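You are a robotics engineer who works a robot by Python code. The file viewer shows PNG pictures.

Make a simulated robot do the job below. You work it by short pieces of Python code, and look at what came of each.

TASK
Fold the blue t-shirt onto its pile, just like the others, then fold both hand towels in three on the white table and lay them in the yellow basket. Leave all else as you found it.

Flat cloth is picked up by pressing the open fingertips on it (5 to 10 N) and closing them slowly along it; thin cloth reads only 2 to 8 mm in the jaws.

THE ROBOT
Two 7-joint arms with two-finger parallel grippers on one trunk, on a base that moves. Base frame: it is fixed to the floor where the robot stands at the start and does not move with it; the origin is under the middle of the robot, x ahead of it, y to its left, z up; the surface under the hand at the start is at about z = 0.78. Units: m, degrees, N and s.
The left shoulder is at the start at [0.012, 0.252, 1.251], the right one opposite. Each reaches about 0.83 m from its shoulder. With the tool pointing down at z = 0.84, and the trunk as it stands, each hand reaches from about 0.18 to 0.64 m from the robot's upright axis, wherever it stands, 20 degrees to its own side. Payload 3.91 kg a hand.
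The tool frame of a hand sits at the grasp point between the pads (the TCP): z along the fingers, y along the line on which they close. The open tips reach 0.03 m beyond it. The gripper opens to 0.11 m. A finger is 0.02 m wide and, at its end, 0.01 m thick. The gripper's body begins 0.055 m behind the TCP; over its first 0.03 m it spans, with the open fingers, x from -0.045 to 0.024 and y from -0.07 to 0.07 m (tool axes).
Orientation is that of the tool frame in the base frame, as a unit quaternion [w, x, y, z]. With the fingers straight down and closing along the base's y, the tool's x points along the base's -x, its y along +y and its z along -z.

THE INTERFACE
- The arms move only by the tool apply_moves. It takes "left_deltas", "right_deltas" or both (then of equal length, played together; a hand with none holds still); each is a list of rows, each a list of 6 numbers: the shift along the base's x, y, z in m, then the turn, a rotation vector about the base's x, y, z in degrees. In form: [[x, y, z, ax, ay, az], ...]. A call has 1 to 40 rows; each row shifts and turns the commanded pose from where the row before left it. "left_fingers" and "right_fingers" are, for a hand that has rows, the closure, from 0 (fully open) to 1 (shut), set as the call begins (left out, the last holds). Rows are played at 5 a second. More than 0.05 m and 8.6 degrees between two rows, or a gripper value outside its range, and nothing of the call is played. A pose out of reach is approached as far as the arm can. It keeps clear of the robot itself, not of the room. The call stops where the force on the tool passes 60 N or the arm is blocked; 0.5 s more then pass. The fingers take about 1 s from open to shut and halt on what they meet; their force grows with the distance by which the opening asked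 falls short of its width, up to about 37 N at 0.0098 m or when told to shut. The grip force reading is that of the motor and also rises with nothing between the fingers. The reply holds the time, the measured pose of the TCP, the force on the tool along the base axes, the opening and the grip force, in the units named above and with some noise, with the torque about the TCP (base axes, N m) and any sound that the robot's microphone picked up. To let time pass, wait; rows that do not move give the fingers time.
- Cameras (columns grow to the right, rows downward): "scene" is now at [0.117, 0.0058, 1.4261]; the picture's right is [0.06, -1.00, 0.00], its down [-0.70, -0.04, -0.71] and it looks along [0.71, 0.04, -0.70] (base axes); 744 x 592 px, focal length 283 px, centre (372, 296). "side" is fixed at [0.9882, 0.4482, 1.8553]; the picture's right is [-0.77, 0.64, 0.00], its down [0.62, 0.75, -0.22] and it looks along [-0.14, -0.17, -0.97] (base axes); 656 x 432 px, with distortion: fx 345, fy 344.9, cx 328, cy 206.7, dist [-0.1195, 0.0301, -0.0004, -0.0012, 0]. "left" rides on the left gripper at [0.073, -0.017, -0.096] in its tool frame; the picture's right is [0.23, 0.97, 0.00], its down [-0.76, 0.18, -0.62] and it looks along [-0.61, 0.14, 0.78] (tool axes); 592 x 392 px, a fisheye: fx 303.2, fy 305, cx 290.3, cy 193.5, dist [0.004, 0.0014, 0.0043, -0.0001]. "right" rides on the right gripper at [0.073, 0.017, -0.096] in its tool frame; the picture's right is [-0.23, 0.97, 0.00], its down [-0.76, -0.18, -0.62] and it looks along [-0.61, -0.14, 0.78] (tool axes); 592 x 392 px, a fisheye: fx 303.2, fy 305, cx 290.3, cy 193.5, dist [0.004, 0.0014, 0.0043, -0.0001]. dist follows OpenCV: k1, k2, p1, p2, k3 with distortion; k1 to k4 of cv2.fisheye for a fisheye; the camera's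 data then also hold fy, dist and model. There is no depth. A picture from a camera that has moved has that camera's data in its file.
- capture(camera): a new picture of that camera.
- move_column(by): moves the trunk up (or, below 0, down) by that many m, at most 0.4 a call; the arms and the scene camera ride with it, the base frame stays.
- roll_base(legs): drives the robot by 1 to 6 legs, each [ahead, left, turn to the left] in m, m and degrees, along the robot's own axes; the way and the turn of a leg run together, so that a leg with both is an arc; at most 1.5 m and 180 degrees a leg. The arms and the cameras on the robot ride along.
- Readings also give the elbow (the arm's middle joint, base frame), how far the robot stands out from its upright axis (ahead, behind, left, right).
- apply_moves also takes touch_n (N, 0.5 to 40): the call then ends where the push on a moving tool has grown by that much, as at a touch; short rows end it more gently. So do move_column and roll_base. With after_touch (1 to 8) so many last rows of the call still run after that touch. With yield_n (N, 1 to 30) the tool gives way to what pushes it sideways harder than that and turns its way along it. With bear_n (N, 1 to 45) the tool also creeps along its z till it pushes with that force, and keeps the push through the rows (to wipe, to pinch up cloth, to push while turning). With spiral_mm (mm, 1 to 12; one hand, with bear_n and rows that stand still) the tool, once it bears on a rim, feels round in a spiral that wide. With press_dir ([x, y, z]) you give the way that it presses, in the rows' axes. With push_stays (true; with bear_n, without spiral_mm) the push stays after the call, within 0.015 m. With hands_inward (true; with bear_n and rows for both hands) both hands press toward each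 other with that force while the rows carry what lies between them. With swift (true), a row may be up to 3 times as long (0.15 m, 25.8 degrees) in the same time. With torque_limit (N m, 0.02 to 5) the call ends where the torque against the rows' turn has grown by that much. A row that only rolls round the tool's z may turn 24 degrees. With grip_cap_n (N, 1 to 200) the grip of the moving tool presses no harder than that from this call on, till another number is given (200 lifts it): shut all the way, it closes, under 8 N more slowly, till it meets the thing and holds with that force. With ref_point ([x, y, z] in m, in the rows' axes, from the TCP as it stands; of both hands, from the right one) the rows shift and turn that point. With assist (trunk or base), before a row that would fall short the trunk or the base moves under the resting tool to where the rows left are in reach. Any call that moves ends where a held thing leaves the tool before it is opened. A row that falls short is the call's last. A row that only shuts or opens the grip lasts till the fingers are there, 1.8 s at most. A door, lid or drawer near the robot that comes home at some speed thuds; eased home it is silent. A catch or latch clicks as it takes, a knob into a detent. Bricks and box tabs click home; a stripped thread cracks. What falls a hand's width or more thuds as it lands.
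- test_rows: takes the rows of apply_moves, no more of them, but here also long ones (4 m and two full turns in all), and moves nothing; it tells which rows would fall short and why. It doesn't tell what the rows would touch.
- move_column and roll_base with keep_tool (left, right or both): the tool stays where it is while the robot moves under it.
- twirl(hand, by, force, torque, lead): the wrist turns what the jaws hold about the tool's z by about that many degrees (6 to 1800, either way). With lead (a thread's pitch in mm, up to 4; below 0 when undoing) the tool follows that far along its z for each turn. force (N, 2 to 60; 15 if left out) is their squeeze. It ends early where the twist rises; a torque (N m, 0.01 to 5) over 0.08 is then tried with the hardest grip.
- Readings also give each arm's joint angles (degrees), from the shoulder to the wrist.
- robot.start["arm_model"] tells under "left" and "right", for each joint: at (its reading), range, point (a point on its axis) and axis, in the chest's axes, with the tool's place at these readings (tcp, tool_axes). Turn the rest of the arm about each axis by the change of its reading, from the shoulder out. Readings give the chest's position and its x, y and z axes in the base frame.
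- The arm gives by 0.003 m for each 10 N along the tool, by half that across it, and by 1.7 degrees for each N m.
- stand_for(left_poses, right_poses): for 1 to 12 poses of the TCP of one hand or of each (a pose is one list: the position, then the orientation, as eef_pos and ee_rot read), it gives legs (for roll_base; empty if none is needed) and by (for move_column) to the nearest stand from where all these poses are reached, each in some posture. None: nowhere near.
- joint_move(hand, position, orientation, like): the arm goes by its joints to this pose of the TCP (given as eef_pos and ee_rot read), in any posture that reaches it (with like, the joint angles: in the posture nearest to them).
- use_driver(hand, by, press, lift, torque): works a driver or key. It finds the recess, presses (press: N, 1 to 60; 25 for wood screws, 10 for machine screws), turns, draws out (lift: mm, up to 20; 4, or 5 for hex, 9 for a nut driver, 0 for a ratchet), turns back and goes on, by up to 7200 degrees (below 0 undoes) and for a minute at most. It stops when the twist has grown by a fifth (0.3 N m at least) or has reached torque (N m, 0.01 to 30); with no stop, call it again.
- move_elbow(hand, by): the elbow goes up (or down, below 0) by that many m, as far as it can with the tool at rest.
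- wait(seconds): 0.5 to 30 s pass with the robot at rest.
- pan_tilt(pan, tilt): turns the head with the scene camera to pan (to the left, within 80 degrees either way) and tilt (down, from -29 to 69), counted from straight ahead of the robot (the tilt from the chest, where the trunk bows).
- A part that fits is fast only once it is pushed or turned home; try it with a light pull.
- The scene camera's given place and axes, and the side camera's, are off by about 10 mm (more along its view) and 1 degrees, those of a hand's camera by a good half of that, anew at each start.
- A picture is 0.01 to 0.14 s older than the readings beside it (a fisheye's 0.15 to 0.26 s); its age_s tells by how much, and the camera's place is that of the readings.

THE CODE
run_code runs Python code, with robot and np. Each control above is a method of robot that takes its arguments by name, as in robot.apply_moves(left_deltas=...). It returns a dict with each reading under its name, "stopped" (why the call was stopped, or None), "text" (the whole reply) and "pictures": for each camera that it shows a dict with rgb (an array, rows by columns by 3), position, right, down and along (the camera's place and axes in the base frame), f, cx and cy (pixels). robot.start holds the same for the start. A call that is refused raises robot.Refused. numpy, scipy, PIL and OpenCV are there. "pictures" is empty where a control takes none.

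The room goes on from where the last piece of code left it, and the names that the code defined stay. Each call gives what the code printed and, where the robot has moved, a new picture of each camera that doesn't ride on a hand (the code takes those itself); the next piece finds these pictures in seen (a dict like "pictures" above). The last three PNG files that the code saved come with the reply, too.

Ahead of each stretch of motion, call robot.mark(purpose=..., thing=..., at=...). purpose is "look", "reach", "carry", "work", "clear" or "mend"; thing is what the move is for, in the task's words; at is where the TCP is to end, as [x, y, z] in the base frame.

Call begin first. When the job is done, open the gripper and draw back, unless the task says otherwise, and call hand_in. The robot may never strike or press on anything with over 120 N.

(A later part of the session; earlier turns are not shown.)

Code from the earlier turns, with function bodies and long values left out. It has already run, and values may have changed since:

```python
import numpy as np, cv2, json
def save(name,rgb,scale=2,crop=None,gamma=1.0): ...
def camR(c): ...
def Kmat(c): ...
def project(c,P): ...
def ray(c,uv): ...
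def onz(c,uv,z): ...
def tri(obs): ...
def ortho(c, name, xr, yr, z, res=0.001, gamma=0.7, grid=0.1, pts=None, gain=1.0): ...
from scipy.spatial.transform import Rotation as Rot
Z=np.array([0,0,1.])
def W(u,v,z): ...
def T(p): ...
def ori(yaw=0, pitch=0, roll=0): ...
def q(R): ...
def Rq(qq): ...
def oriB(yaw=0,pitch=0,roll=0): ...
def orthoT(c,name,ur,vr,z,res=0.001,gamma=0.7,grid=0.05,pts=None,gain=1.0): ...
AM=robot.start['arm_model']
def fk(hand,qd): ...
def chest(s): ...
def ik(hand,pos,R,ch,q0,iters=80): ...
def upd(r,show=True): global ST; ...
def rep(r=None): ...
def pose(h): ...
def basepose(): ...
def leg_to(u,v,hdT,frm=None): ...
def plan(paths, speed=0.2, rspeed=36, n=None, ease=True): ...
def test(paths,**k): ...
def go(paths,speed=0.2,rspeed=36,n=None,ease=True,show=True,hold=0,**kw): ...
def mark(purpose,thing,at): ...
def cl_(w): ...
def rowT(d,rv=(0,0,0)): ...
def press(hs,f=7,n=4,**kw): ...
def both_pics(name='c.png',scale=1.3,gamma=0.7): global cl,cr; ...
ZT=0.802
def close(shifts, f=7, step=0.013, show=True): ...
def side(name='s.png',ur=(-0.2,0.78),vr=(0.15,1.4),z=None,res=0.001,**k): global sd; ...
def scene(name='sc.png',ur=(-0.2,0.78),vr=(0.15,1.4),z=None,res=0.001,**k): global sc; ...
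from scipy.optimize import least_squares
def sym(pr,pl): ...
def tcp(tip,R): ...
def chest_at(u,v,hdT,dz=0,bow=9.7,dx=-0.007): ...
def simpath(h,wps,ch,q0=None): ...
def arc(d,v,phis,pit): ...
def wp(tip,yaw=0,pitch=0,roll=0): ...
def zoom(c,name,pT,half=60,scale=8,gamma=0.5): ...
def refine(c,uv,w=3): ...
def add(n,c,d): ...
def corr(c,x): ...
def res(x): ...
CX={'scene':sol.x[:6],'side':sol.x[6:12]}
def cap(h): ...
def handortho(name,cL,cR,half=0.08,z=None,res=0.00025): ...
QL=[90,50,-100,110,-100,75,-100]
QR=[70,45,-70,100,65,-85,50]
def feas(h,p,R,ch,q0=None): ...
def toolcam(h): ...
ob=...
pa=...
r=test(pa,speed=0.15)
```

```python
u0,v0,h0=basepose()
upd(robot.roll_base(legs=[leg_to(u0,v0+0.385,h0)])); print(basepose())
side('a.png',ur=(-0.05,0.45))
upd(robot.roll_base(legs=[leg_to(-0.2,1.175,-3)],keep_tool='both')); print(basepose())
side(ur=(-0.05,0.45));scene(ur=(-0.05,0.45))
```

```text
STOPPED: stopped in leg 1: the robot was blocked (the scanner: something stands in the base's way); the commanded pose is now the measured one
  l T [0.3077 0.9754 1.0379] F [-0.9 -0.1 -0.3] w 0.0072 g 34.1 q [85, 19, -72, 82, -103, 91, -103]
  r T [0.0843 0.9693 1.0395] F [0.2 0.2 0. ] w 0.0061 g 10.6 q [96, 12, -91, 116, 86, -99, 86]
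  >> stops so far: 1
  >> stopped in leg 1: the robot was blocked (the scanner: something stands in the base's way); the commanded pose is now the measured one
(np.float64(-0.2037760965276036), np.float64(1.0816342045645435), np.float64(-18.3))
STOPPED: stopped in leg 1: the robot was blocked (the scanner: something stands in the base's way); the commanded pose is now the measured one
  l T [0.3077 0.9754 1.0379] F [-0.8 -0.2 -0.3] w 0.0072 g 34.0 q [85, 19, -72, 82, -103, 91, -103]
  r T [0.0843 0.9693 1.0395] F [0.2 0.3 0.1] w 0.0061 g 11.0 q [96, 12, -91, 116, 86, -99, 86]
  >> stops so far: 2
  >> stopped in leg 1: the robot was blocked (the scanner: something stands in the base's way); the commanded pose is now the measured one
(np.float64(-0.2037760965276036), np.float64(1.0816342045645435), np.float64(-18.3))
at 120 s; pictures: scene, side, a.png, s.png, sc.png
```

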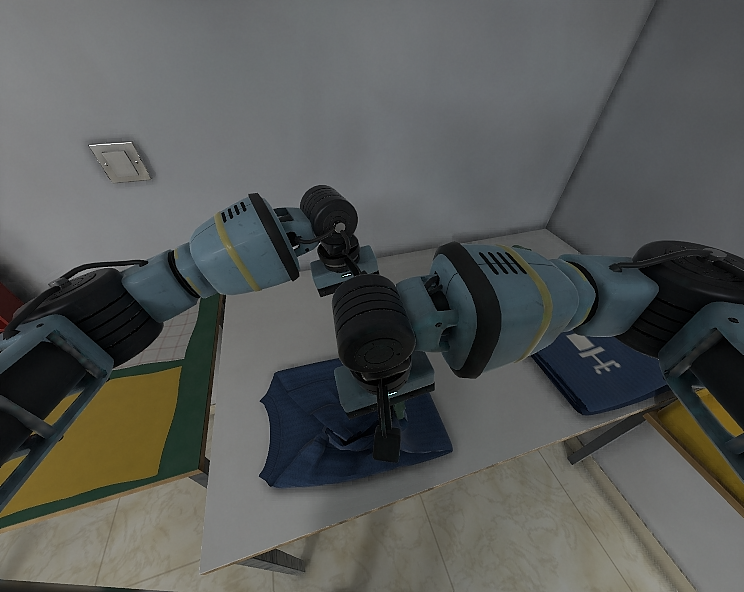

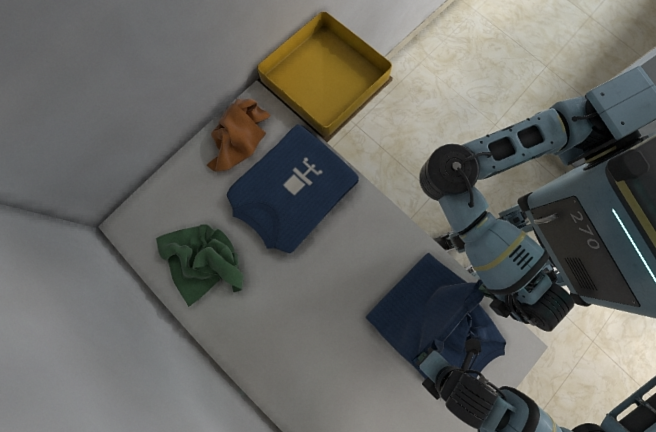

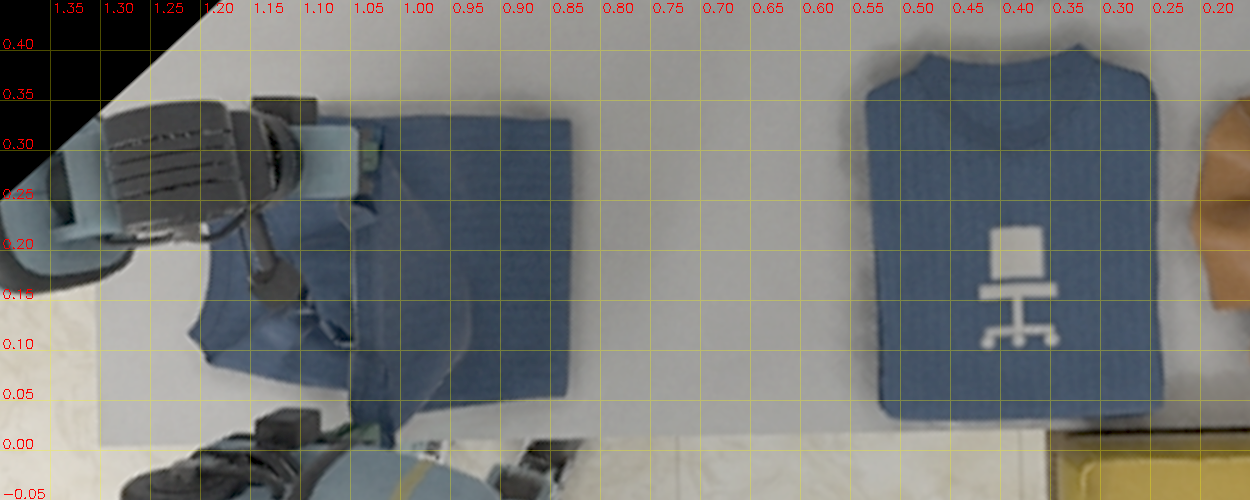

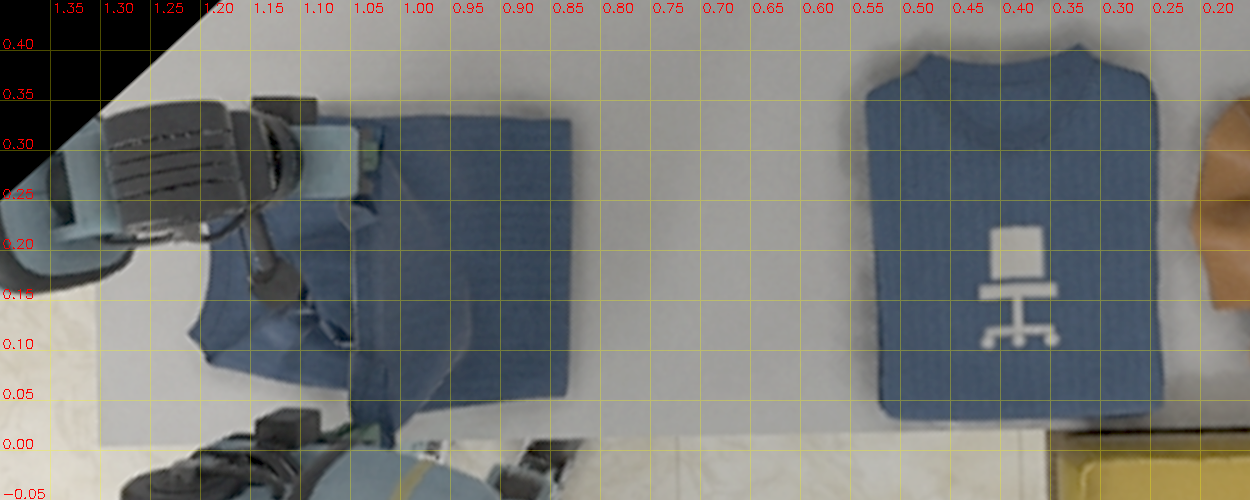

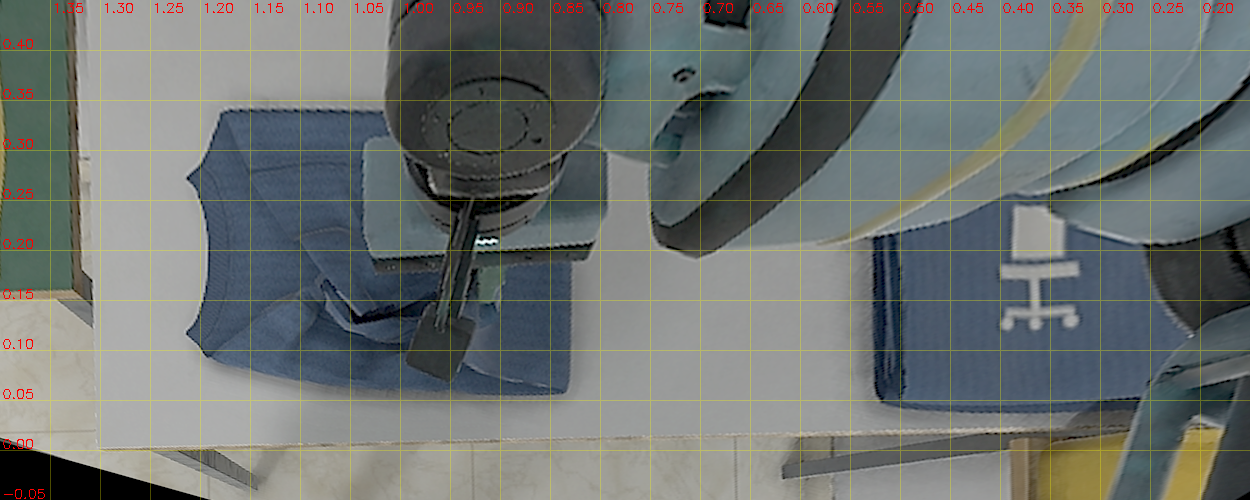

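```python
for st in ((-0.22,1.08,5),(-0.22,1.08,15),(-0.24,1.10,10)):
    ch=chest_at(*st); print(st)
    simpath('left',[wp((0.306,0.97,ZT+0.21),0,0,-10),wp((0.306,1.07,ZT+0.13),0,0,-22),wp((0.306,1.135,ZT+0.045),0,0,-32)],ch)
    simpath('right',[wp((0.083,0.965,ZT+0.21),0,0,-10),wp((0.083,1.07,ZT+0.13),0,0,-22),wp((0.083,1.135,ZT+0.045),0,0,-32)],ch)
```

```text
(-0.22, 1.08, 5)
   l [0.306 0.975 1.042] [  98.  -18.  -91.   37.  -85.   81. -130.] err 0.000 0.0 [0.09 1.23 1.24]
   l [0.306 1.081 0.96 ] [  86.    7.  -88.   63.  -88.   68. -132.] err 0.000 0.0 [0.09 1.37 1.17]
   l [0.306 1.151 0.872] [  72.   16.  -79.   60.  -87.   61. -150.] err 0.000 0.0 [0.06 1.42 1.1 ]
   r [0.083 0.97  1.042] [ 110.   32. -105.  131.   93.  -87.  103.] err 0.000 0.0 [0.12 0.7  1.3 ]
   r [0.083 1.081 0.96 ] [ 101.    3. -111.  106.   92.  -90.  107.] err 0.000 0.0 [0.15 0.87 1.25]
   r [0.083 1.151 0.872] [  83.  -14. -112.   75.   83. -101.   99.] err 0.000 0.0 [0.1  0.97 1.15]
(-0.22, 1.08, 15)
   l [0.306 0.975 1.042] [  97.  -22.  -88.   14.  -86.   83. -144.] err 0.177 15.3 [0.05 1.26 1.24]
   l [0.306 1.081 0.96 ] [  86.  -10.  -87.   44.  -85.   70. -144.] err 0.000 0.0 [0.05 1.32 1.18]
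   l [0.306 1.151 0.872] [  74.   -2.  -79.   39.  -84.   65. -163.] err 0.000 0.0 [0.03 1.36 1.11]
   r [0.083 0.97  1.042] [ 109.   43. -104.  139.   92.  -89.  111.] err 0.000 0.0 [0.16 0.71 1.29]
   r [0.083 1.081 0.96 ] [ 101.   12. -112.  113.   92.  -89.  116.] err 0.000 0.0 [0.19 0.88 1.25]
   r [0.083 1.151 0.872] [  85.   -5. -113.   84.   87.  -98.  108.] err 0.000 0.0 [0.15 0.98 1.16]
(-0.24, 1.1, 10)
   l [0.306 0.975 1.042] [  96.  -22.  -87.   21.  -88.   82. -139.] err 0.105 9.0 [0.05 1.25 1.24]
   l [0.306 1.081 0.96 ] [  86.   -9.  -86.   41.  -85.   70. -144.] err 0.000 0.0 [0.05 1.33 1.18]
   l [0.306 1.151 0.872] [  74.   -1.  -78.   38.  -84.   64. -162.] err 0.000 0.0 [0.03 1.37 1.11]
   r [0.083 0.97  1.042] [ 109.   42. -104.  134.   91.  -89.  101.] err 0.000 0.0 [0.11 0.7  1.29]
   r [0.083 1.081 0.96 ] [ 101.   12. -112.  110.   91.  -90.  108.] err 0.000 0.0 [0.15 0.87 1.25]
   r [0.083 1.151 0.872] [  85.   -6. -113.   81.   85.  -98.  102.] err 0.000 0.0 [0.12 0.97 1.16]
at 120 s; pictures: none, as the robot has not moved
```

```python
r=upd(robot.roll_base(legs=[leg_to(-0.228,1.072,4)],keep_tool='both')); print(basepose())
if not r['stopped']:
    pa={'left':[wp((0.306,1.055,ZT+0.15),0,0,-20),wp((0.306,1.115,ZT+0.07),0,0,-32)],'right':[wp((0.083,1.05,ZT+0.15),0,0,-20),wp((0.083,1.11,ZT+0.07),0,0,-32)]}
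    r=test(pa,speed=0.14)
    if 'every row' in r['text']: go(pa,speed=0.14)
side(ur=(-0.05,0.45));scene(ur=(-0.05,0.45));both_pics(gamma=0.55)
```

```text
l T [0.3082 0.9765 1.0383] F [-0.8 -0.2 -0.3] w 0.0072 g 34.1 q [92, -18, -76, 36, -101, 86, -132]
  r T [0.0849 0.9698 1.0392] F [0.1 0.2 0.2] w 0.0061 g 10.3 q [95, 32, -90, 128, 87, -100, 100]
  >> stops so far: 2
(np.float64(-0.2269389786509433), np.float64(1.0702693072161167), np.float64(4.1000000000000005))
test 9 rows: every row is in reach
  l T [0.3059 1.1309 0.897 ] F [-1.2 -0.2 -0.5] w 0.0068 g 32.7 q [69, 15, -69, 62, -95, 67, -148]
  r T [0.0836 1.1259 0.8975] F [ 0.4 -0.1  0.1] w 0.0046 g 37.1 q [87, -12, -112, 80, 86, -101, 100]
  >> left joints allow a turn about the tool's z of: [20.0, -320.0]
  >> right joints allow a turn about the tool's z of: [70.0, -270.0]
  >> stops so far: 2
at 129 s; pictures: scene, side, s.png, sc.png, c.png
```

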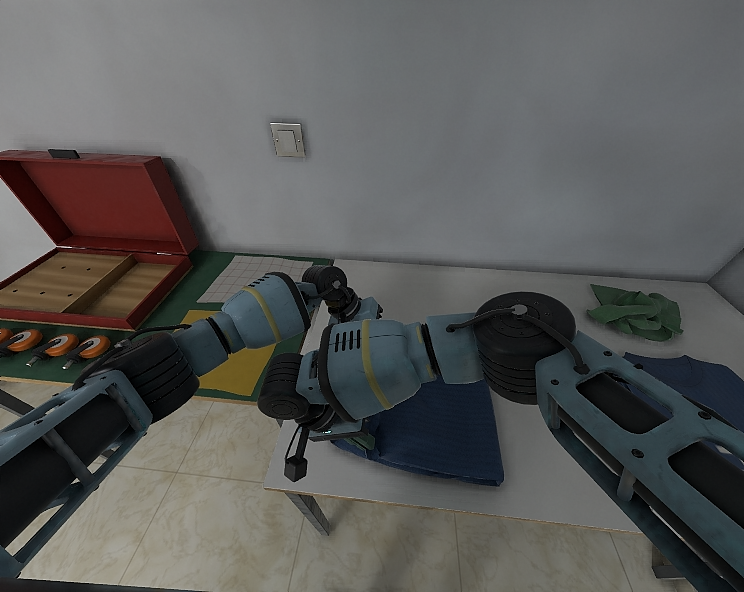

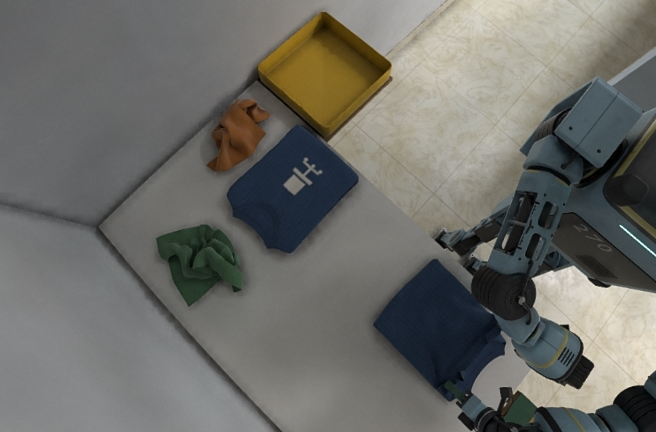

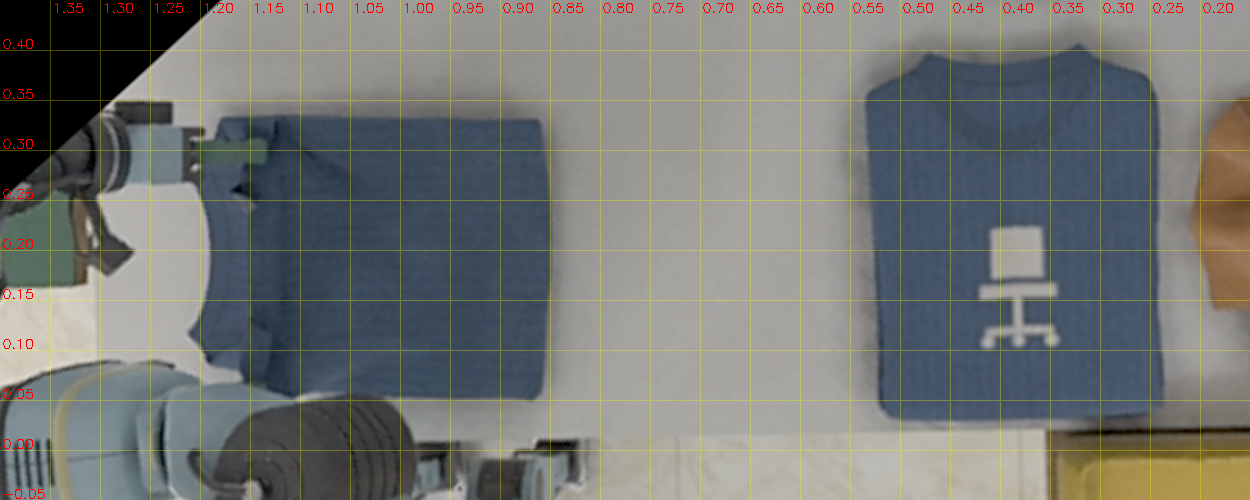

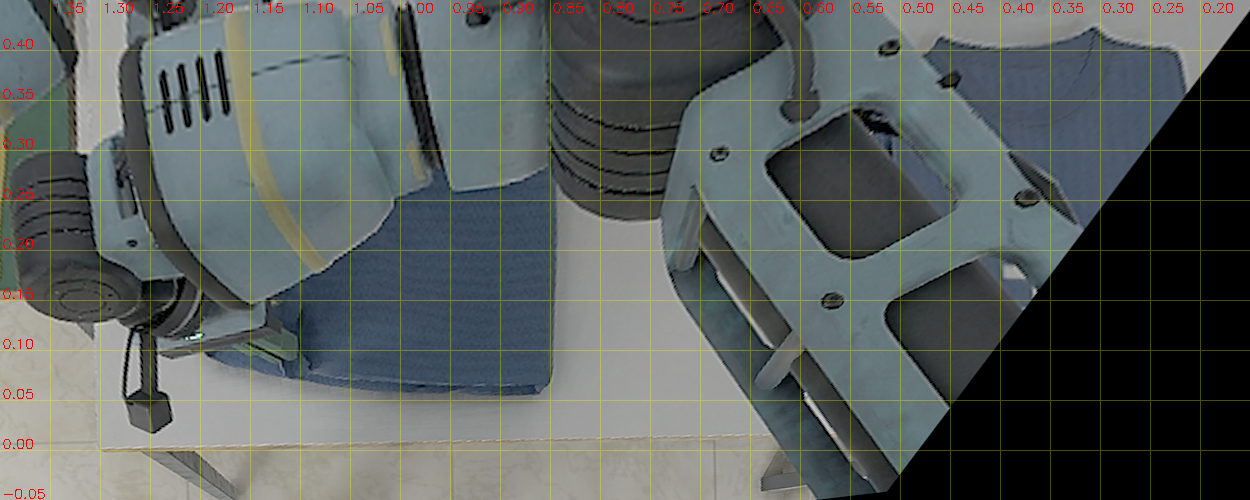

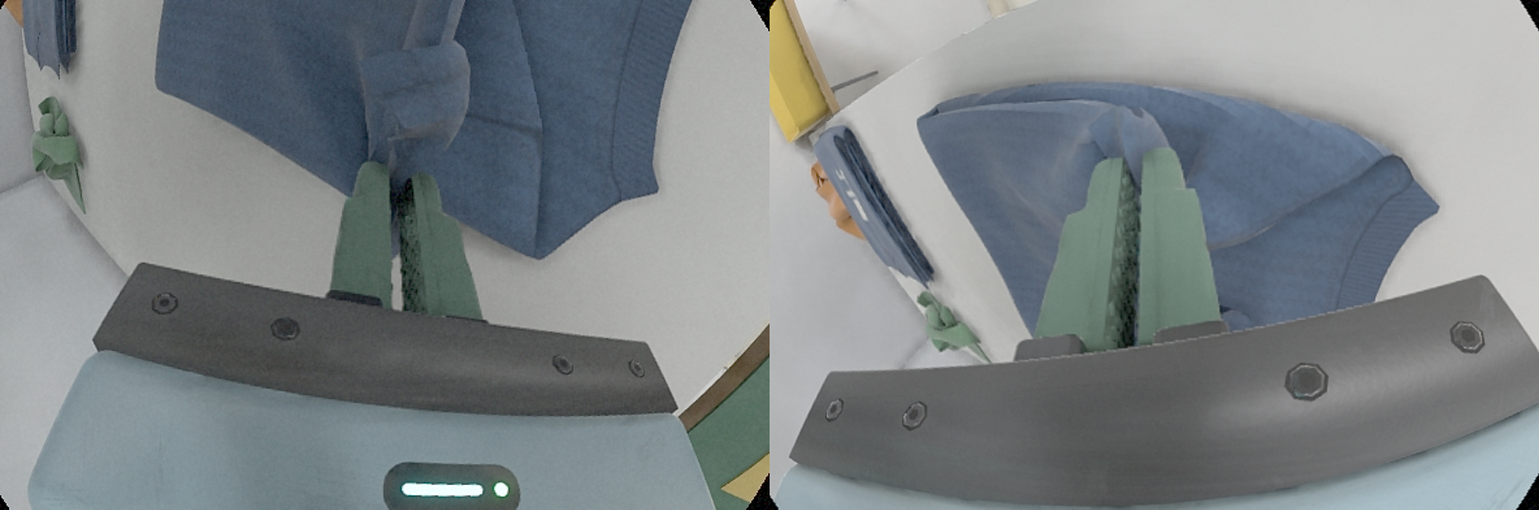

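```python
pa={'left':[wp((0.305,1.128,ZT+0.027),0,0,-36)],'right':[wp((0.093,1.123,ZT+0.03),0,0,-36)]}
r=test(pa,speed=0.08)
if 'every row' in r['text']:
    go(pa,speed=0.08)
    side('a.png',ur=(-0.05,0.45))
    pa={'left':[wp((0.305,1.165,ZT+0.045),0,0,-28),wp((0.305,1.15,ZT+0.11),0,0,-10)],'right':[wp((0.093,1.16,ZT+0.048),0,0,-26),wp((0.093,1.14,ZT+0.11),0,0,-10)]}
    r=test(pa,speed=0.14)
    if 'every row' in r['text']:
        mark('clear','blue t-shirt',(0.093,1.14,0.94))
        upd(robot.apply_moves(left_deltas=[[0]*6]*2,right_deltas=[[0]*6]*2,left_fingers=cl_(0.024),right_fingers=cl_(0.024)),False)
        go(pa,speed=0.14)
side(ur=(-0.05,0.45));both_pics(gamma=0.55)
```

```text
test 4 rows: every row is in reach
  l T [0.3049 1.1457 0.8537] F [-0.8  0.2 -0.3] w 0.0068 g 31.9 q [65, 15, -67, 56, -91, 64, -158]
  r T [0.0928 1.1399 0.8563] F [0.  0.  0.5] w 0.0046 g 37.4 q [79, -18, -112, 65, 79, -104, 93]
  >> left joints allow a turn about the tool's z of: [10.0, -330.0]
  >> right joints allow a turn about the tool's z of: [80.0, -30.0]
  >> stops so far: 2
test 5 rows: every row is in reach
  l T [0.3056 1.1556 0.9411] F [ 0.  -0.4 -0.1] w 0.0239 g 0.1 q [80, 13, -78, 66, -104, 82, -134]
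  r T [0.0927 1.1458 0.9415] F [0.1 0.2 0.3] w 0.0236 g 0.1 q [84, 0, -96, 95, 76, -95, 100]
  >> left joints allow a turn about the tool's z of: [40.0, -320.0]
  >> right joints allow a turn about the tool's z of: [80.0, -270.0]
  >> stops so far: 2
at 138 s; pictures: scene, side, a.png, s.png, c.png
```

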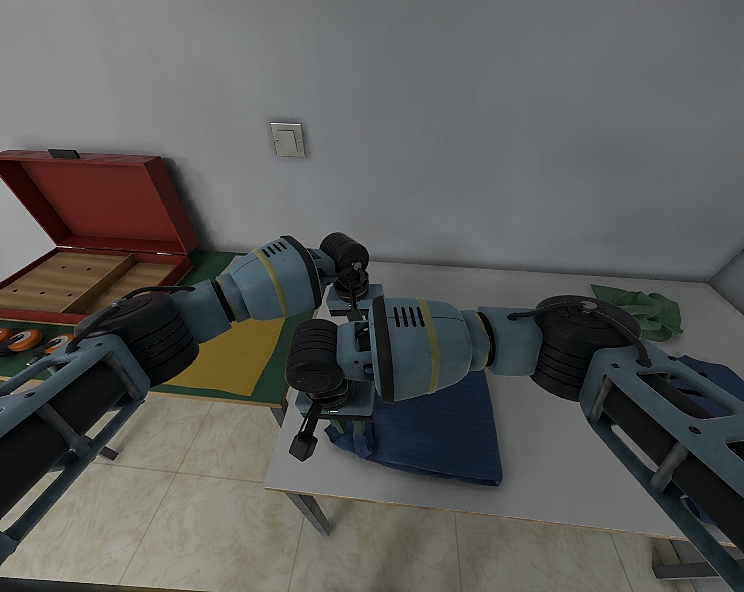

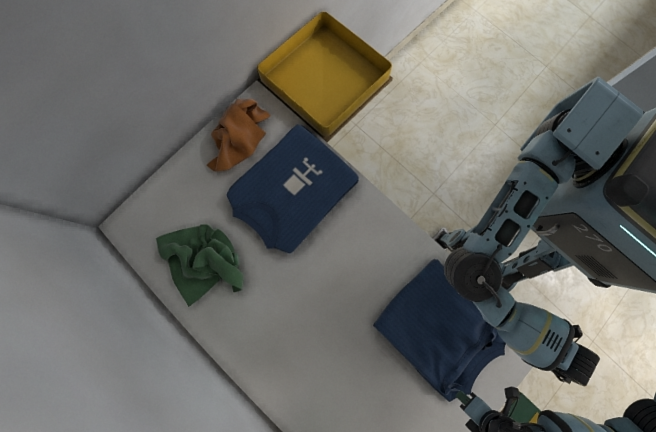

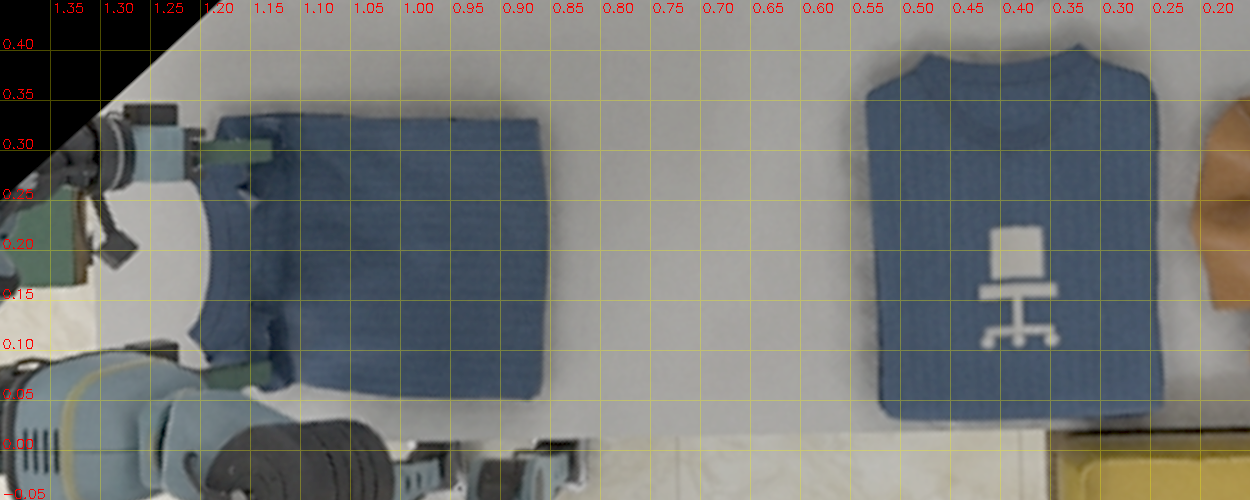

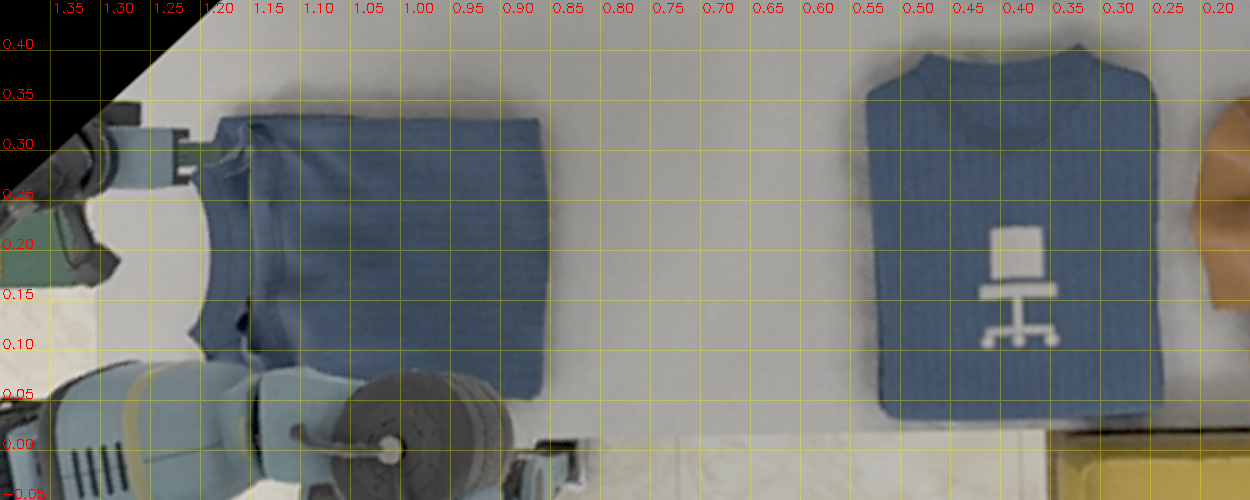

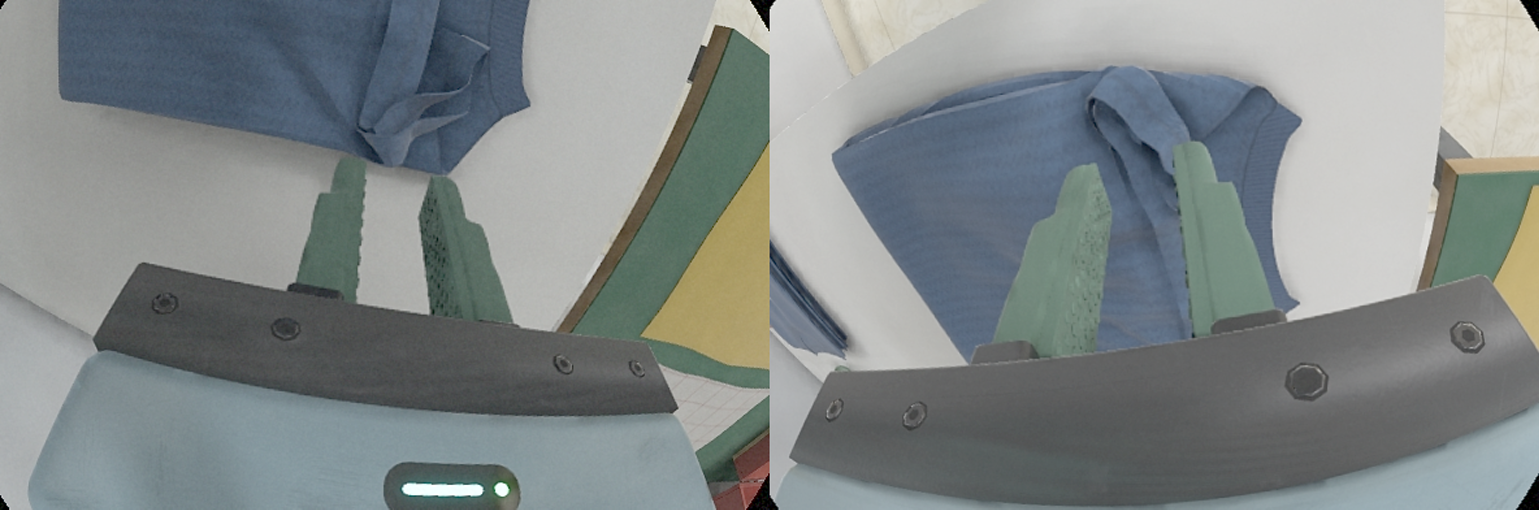

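```python
def margin(h,qd):
    lo,hi=np.array(AM[h]['range']).T; mg=np.minimum(qd-lo,hi-qd); mg[3]=min(qd[3]-15,144-qd[3]); return mg.min()
def score(st,paths,dz=0,bow=9.7,dx=-0.007,verbose=False):
    ch=chest_at(*st,dz=dz,bow=bow,dx=dx); m=99; ev=9
    for h,wps in paths.items():
        qd=np.array(QL if h=='left' else QR,float)
        for p,R in wps:
            qd,e,ea,el=ik(h,W(*p),R,ch,qd,iters=45)
            mm=margin(h,qd) if (e<0.003 and ea<1.5) else -100*e-ea
            m=min(m,mm); ev=min(ev,T(el)[1])
            if verbose: print('  ',h[0],np.round(p,3),qd.round(0),'err %.3f %.1f'%(e,ea),T(el).round(2))
    return round(m,1),round(ev,2)
lay={h:[wp((0.42,v,1.21),90,45),wp((0.25,v,1.06),90,40),wp((0.065,v,0.855),90,25)] for h,v in(('left',0.505),('right',0.28))}
for hd in (0,-15,-30):
  for vr in (0.58,0.64):
    print(hd,vr,[(ur,score((ur,vr,hd),lay)) for ur in (-0.2,-0.25,-0.3,-0.35)])
```

```text
0 0.58 [(-0.2, (np.float64(-1.3), np.float64(0.01))), (-0.25, (np.float64(6.9), np.float64(0.02))), (-0.3, (np.float64(-215.5), np.float64(0.03))), (-0.35, (np.float64(-10.3), np.float64(0.04)))]
0 0.64 [(-0.2, (np.float64(3.7), np.float64(0.06))), (-0.25, (np.float64(-12.1), np.float64(0.06))), (-0.3, (np.float64(-233.9), np.float64(0.07))), (-0.35, (np.float64(-19.8), np.float64(0.08)))]
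-15 0.58 [(-0.2, (np.float64(9.4), np.float64(0.03))), (-0.25, (np.float64(17.4), np.float64(0.04))), (-0.3, (np.float64(18.4), np.float64(0.06))), (-0.35, (np.float64(-237.4), np.float64(0.33)))]
-15 0.64 [(-0.2, (np.float64(12.7), np.float64(0.08))), (-0.25, (np.float64(18.2), np.float64(0.08))), (-0.3, (np.float64(9.6), np.float64(0.1))), (-0.35, (np.float64(-257.8), np.float64(0.11)))]
-30 0.58 [(-0.2, (np.float64(15.9), np.float64(0.07))), (-0.25, (np.float64(-4.3), np.float64(0.08))), (-0.3, (np.float64(-206.6), np.float64(0.32))), (-0.35, (np.float64(-12.8), np.float64(0.12)))]
-30 0.64 [(-0.2, (np.float64(21.7), np.float64(0.12))), (-0.25, (np.float64(-203.1), np.float64(0.36))), (-0.3, (np.float64(-8.0), np.float64(0.14))), (-0.35, (np.float64(-15.4), np.float64(0.16)))]
at 138 s; pictures: none, as the robot has not moved
```

```python
lay={h:[wp((0.42,v,1.21),90,45),wp((0.25,v,1.06),90,38),wp((0.065,v,0.855),90,22)] for h,v in(('left',0.505),('right',0.28))}
for hd in (-20,-30,-38):
  for vr in (0.66,0.70,0.74):
    print(hd,vr,[(ur,[float(x) for x in score((ur,vr,hd),lay)]) for ur in (-0.16,-0.19,-0.22,-0.25)])
score((-0.19,0.68,-28),lay,verbose=True)
```

```text
-20 0.66 [(-0.16, [11.3, 0.1]), (-0.19, [14.6, 0.1]), (-0.22, [17.8, 0.11]), (-0.25, [20.7, 0.11])]
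-20 0.7 [(-0.16, [7.3, 0.14]), (-0.19, [10.2, 0.14]), (-0.22, [12.9, 0.14]), (-0.25, [15.4, 0.15])]
-20 0.74 [(-0.16, [2.8, 0.17]), (-0.19, [5.4, 0.18]), (-0.22, [7.8, 0.18]), (-0.25, [7.9, 0.18])]
-30 0.66 [(-0.16, [16.7, 0.13]), (-0.19, [20.7, 0.13]), (-0.22, [18.8, 0.14]), (-0.25, [-200.4, 0.37])]
-30 0.7 [(-0.16, [13.2, 0.16]), (-0.19, [16.8, 0.17]), (-0.22, [4.6, 0.17]), (-0.25, [-199.4, 0.39])]
-30 0.74 [(-0.16, [9.4, 0.2]), (-0.19, [12.6, 0.2]), (-0.22, [-1.6, 0.21]), (-0.25, [-199.8, 0.42])]
-38 0.66 [(-0.16, [20.8, 0.15]), (-0.19, [14.0, 0.16]), (-0.22, [-184.5, 0.38]), (-0.25, [-6.3, 0.17])]
-38 0.7 [(-0.16, [18.2, 0.19]), (-0.19, [-0.6, 0.19]), (-0.22, [-184.5, 0.4]), (-0.25, [-7.6, 0.2])]
-38 0.74 [(-0.16, [14.8, 0.23]), (-0.19, [-2.5, 0.23]), (-0.22, [-185.3, 0.43]), (-0.25, [-9.5, 0.24])]
   l [0.399 0.505 1.231] [ 124.   16. -106.   82. -111.   87.    3.] err 0.000 0.0 [0.24 0.81 1.38]
   l [0.232 0.505 1.084] [ 119.    8. -113.  107. -108.   88.   37.] err 0.000 0.0 [0.23 0.77 1.35]
   l [0.054 0.505 0.883] [  89.   -6. -116.  105. -120.   87.   57.] err 0.000 0.0 [0.2  0.69 1.18]
   r [0.399 0.28  1.231] [103.  14. -71.  54.  71. -64. -78.] err 0.000 0.0 [-0.03  0.25  1.28]
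   r [0.232 0.28  1.084] [ 86.  42. -75. 103.  61. -65. -56.] err 0.000 0.0 [-0.16  0.15  1.2 ]
   r [0.054 0.28  0.883] [ 59.  58. -77. 118.  48. -62. -54.] err 0.000 0.0 [-0.29  0.14  1.12]
at 138 s; pictures: none, as the robot has not moved
```

```python
ch=chest_at(-0.21,0.95,-23)
def pair(c,ang,z,half=0.1125,lean=0):
    # centre c (u,v), ang: turn of the pair, lean: fingers toward the side that the shirt is laid to
    a=np.radians(ang); d=np.array([np.cos(a),np.sin(a)])
    R=Rot.from_rotvec(Z*a)*ori(0,0,-lean)
    return {h:(tcp((*(np.array(c)+s*half*d),z),R),R) for h,s in(('left',1),('right',-1))}
seq=[pair((0.193,0.885),0,ZT),pair((0.193,0.90),0,ZT+0.2,lean=10),pair((0.21,0.87),5,ZT+0.40,lean=20),pair((0.30,0.76),45,1.25,lean=35),pair((0.40,0.655),90,1.25,lean=45)]
for h in('left','right'): simpath(h,[s[h] for s in seq],ch,QL if h=='left' else QR)
mark('reach','blue t-shirt',(0.08,0.873,0.84))
r=upd(robot.roll_base(legs=[leg_to(-0.21,0.95,-23)])); print(basepose())
if not r['stopped']:
    pa={'left':[((0.305,0.873,0.868),ori())],'right':[((0.081,0.872,0.868),ori())]}
    r=test(pa)
    if 'every row' in r['text']:
        go(pa,left_fingers=cl_(0.042),right_fingers=cl_(0.042),hold=1)
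        both_pics(gamma=0.55); handortho('a.png',pose('left')[0],pose('right')[0],z=0.812)
```

```text
l [0.306 0.885 0.832] [  79.   23.  -98.   73. -105.   70. -103.] err 0.000 0.0 [0.21 1.16 1.13]
   l [0.306 0.905 1.032] [ 98.  38. -93.  96. -90.  76. -99.] err 0.000 0.0 [0.23 1.24 1.24]
   l [0.321 0.89  1.23 ] [117.  38. -88.  90. -74.  83. -98.] err 0.000 0.0 [0.22 1.24 1.33]
   l [0.367 0.852 1.275] [119.  34. -87.  90. -94.  75. -54.] err 0.000 0.0 [0.22 1.22 1.35]
   l [0.379 0.768 1.271] [ 126.    7. -103.   71. -107.   85.   -5.] err 0.000 0.0 [0.18 1.07 1.39]
   r [0.08  0.885 0.832] [ 69.   5. -99.  96.  58. -83.  73.] err 0.000 0.0 [-0.03  0.6   1.07]
   r [0.08  0.905 1.032] [ 108.   -6. -102.  104.   94.  -86.   86.] err 0.000 0.0 [0.03 0.64 1.29]
   r [0.097 0.87  1.23 ] [135.  -3. -95.  96. 117. -99.  66.] err 0.000 0.0 [-0.03  0.65  1.44]
   r [0.208 0.693 1.275] [133.  18. -99.  97.  87. -93.   8.] err 0.000 0.0 [-0.07  0.54  1.43]
   r [0.379 0.542 1.271] [106.  21. -71.  58.  73. -68. -76.] err 0.000 0.0 [-0.04  0.5   1.3 ]
  l T [0.3029 0.7871 0.9413] F [-0.5 -0.1 -0.1] w 0.0239 g 0.0 q [80, 13, -78, 66, -104, 82, -134]
  r T [0.1084 0.8734 0.9413] F [0.1 0.2 0.4] w 0.0236 g 0.0 q [84, 0, -96, 95, 76, -95, 100]
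  >> stops so far: 2
(np.float64(-0.20727358119875647), np.float64(0.9494387144713673), np.float64(-22.4))
test 5 rows: every row is in reach
  l T [0.305  0.8741 0.8679] F [-0.3 -0.2  0.1] w 0.0418 g 0.1 q [74, 22, -82, 75, -112, 81, -105]
  r T [0.0808 0.8722 0.8677] F [0.  0.4 0.6] w 0.0418 g 0.1 q [78, 7, -103, 101, 66, -80, 77]
  >> left joints allow a turn about the tool's z of: [70.0, -300.0]
  >> right joints allow a turn about the tool's z of: [130.0, -250.0]
  >> stops so far: 2
at 142 s; pictures: scene, side, c.png, a.png
```

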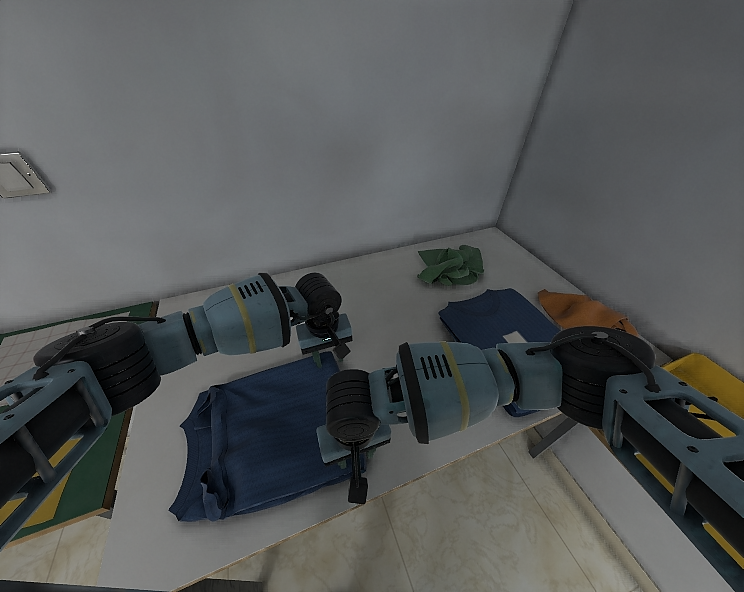

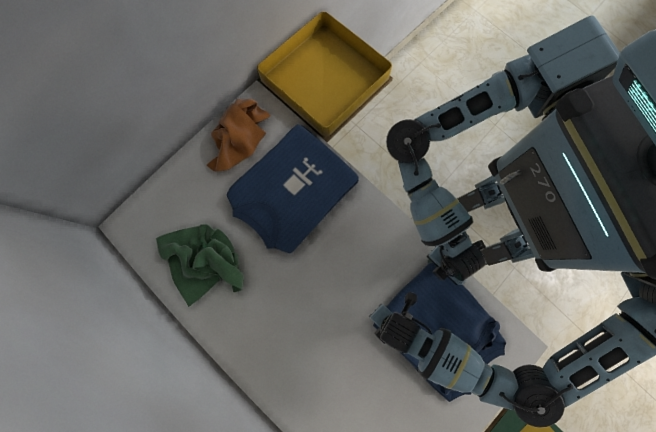

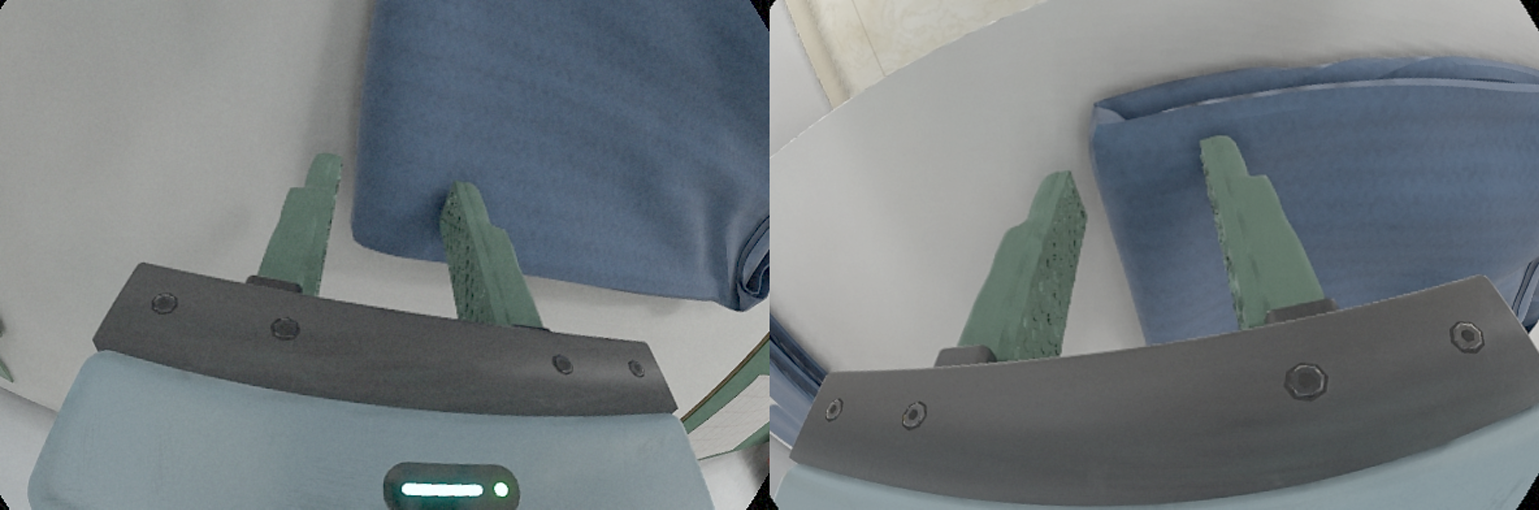

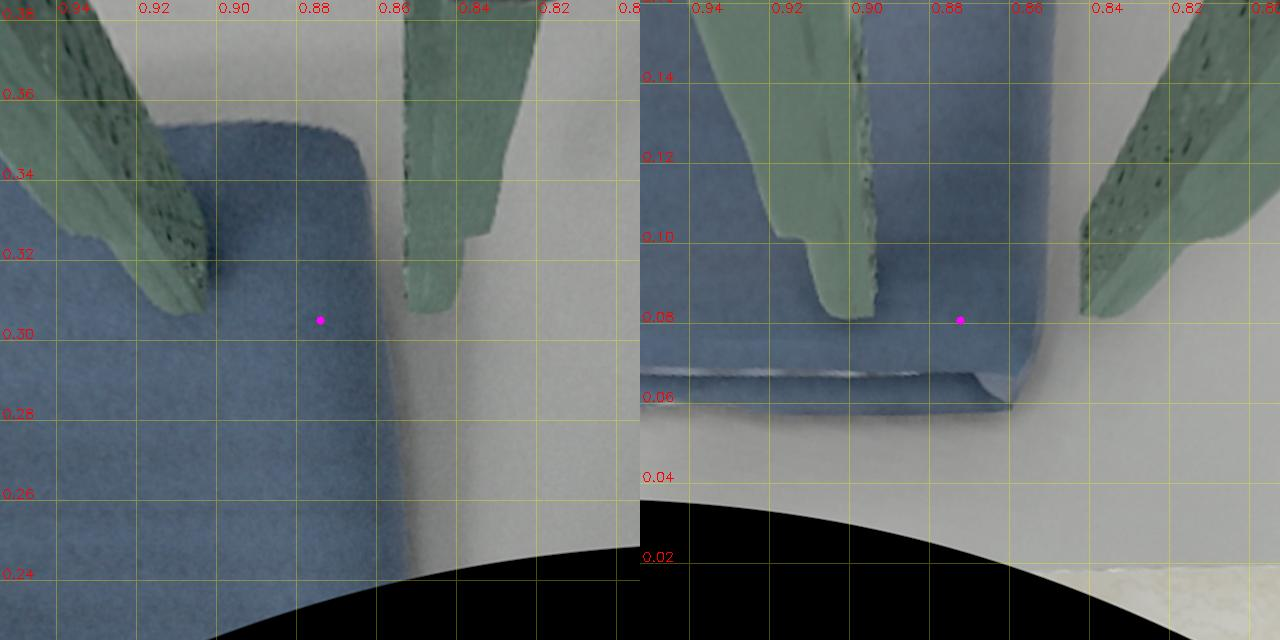

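```python
go({'left':[((0.305,0.876,0.846),ori())],'right':[((0.084,0.869,0.846),ori())]},speed=0.08,show=False)
press(['left','right'],n=4)
both_pics('a.png',gamma=0.55)
close({'left':(0,0.012,0),'right':(0,0.012,0)},step=0.014)
both_pics(gamma=0.55)
```

```text
l T [0.3045 0.875  0.8412] F [-0.2 -0.3  3.8] w 0.0418 g 0.1 q [72, 21, -84, 72, -114, 79, -106]
  r T [0.084  0.8696 0.8402] F [-0.2 -0.2  4. ] w 0.0418 g 0.0 q [76, 6, -105, 98, 64, -77, 75]
  >> left joints allow a turn about the tool's z of: [70.0, -300.0]
  >> right joints allow a turn about the tool's z of: [140.0, -250.0]
  >> stops so far: 2
1 145.3 [(0.0281, 5.1, 0.8406), (0.0277, 3.7, 0.8401)] None
2 146.5 [(0.016, 6.6, 0.8404), (0.0152, 6.1, 0.84)] None
3 147.2 [(0.0076, 6.8, 0.8403), (0.0072, 6.5, 0.8403)] None
  l T [0.3041 0.8853 0.8403] F [-1.8 -1.4  6.8] w 0.0076 g 33.6 q [71, 23, -84, 74, -114, 78, -106]
  r T [0.0841 0.8802 0.8403] F [ 0.7 -1.2  6.5] w 0.0072 g 32.1 q [76, 4, -105, 97, 64, -78, 76]
  >> left joints allow a turn about the tool's z of: [70.0, -300.0]
  >> right joints allow a turn about the tool's z of: [130.0, -250.0]
  >> stops so far: 2
at 147 s; pictures: scene, side, a.png, c.png
```

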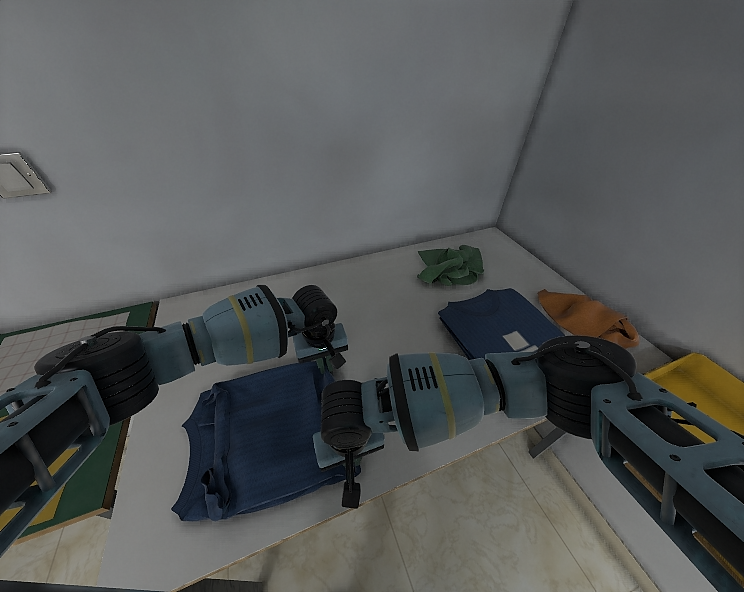

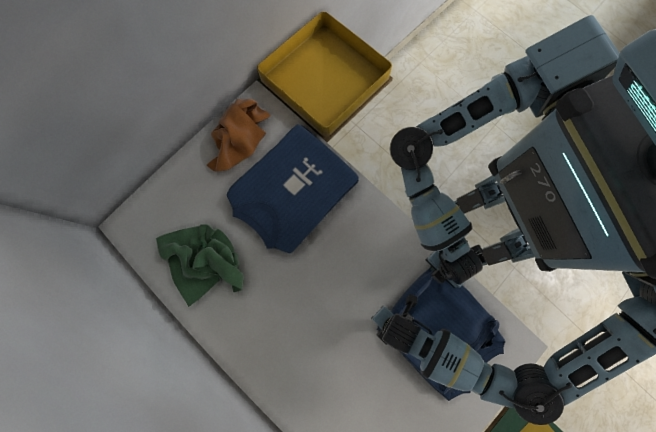

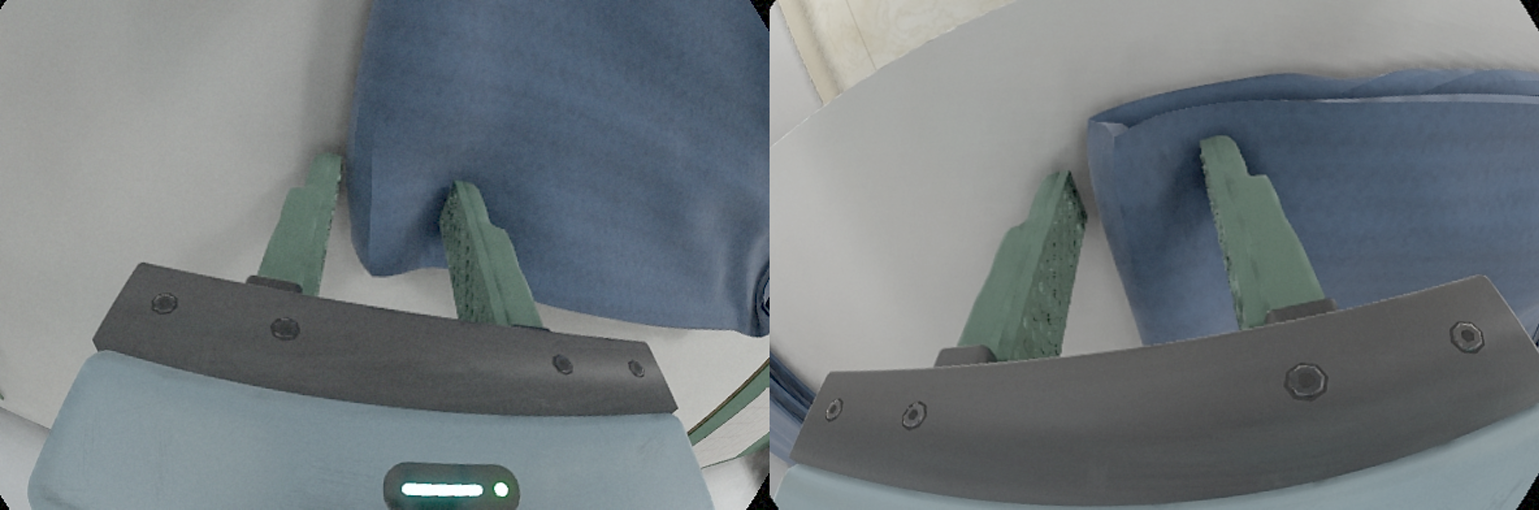

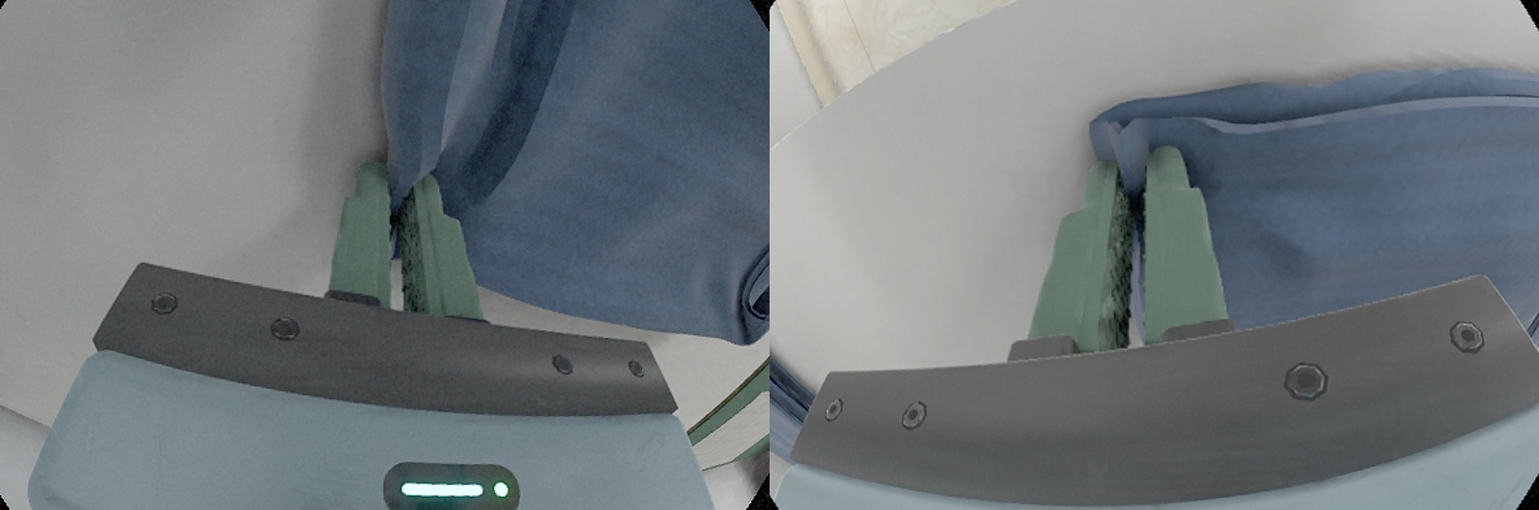

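```python
def join(*ps): return {h:[p[h] for p in ps] for h in ps[0]}
pa=join(pair((0.194,0.895),0,ZT+0.10,0.110,lean=3),pair((0.194,0.905),0,ZT+0.25,0.110,lean=10),pair((0.205,0.89),4,ZT+0.42,0.110,lean=20))
r=test(pa,speed=0.14)
if 'every row' in r['text']:
    mark('carry','blue t-shirt',(0.06,0.28,0.88))
    go(pa,speed=0.14,hold=2)
sc=cap('scene');sd=cap('side');both_pics(gamma=0.55)
save('a.png',sc['rgb'],2,gamma=0.55)
```

```text
test 16 rows: every row is in reach
  l T [0.3147 0.9095 1.2465] F [-1.1 -0.1 -0.9] w 0.0068 g 31.4 q [100, 35, -60, 90, -86, 100, -97]
  r T [0.0944 0.8937 1.2474] F [ 0.5  0.2 -0.1] w 0.0065 g 29.3 q [136, -6, -93, 92, 119, -101, 68]
  >> left joints allow a turn about the tool's z of: [70.0, -270.0]
  >> right joints allow a turn about the tool's z of: [80.0, -240.0]
  >> stops so far: 2
at 152 s; pictures: scene, side, c.png, a.png
```

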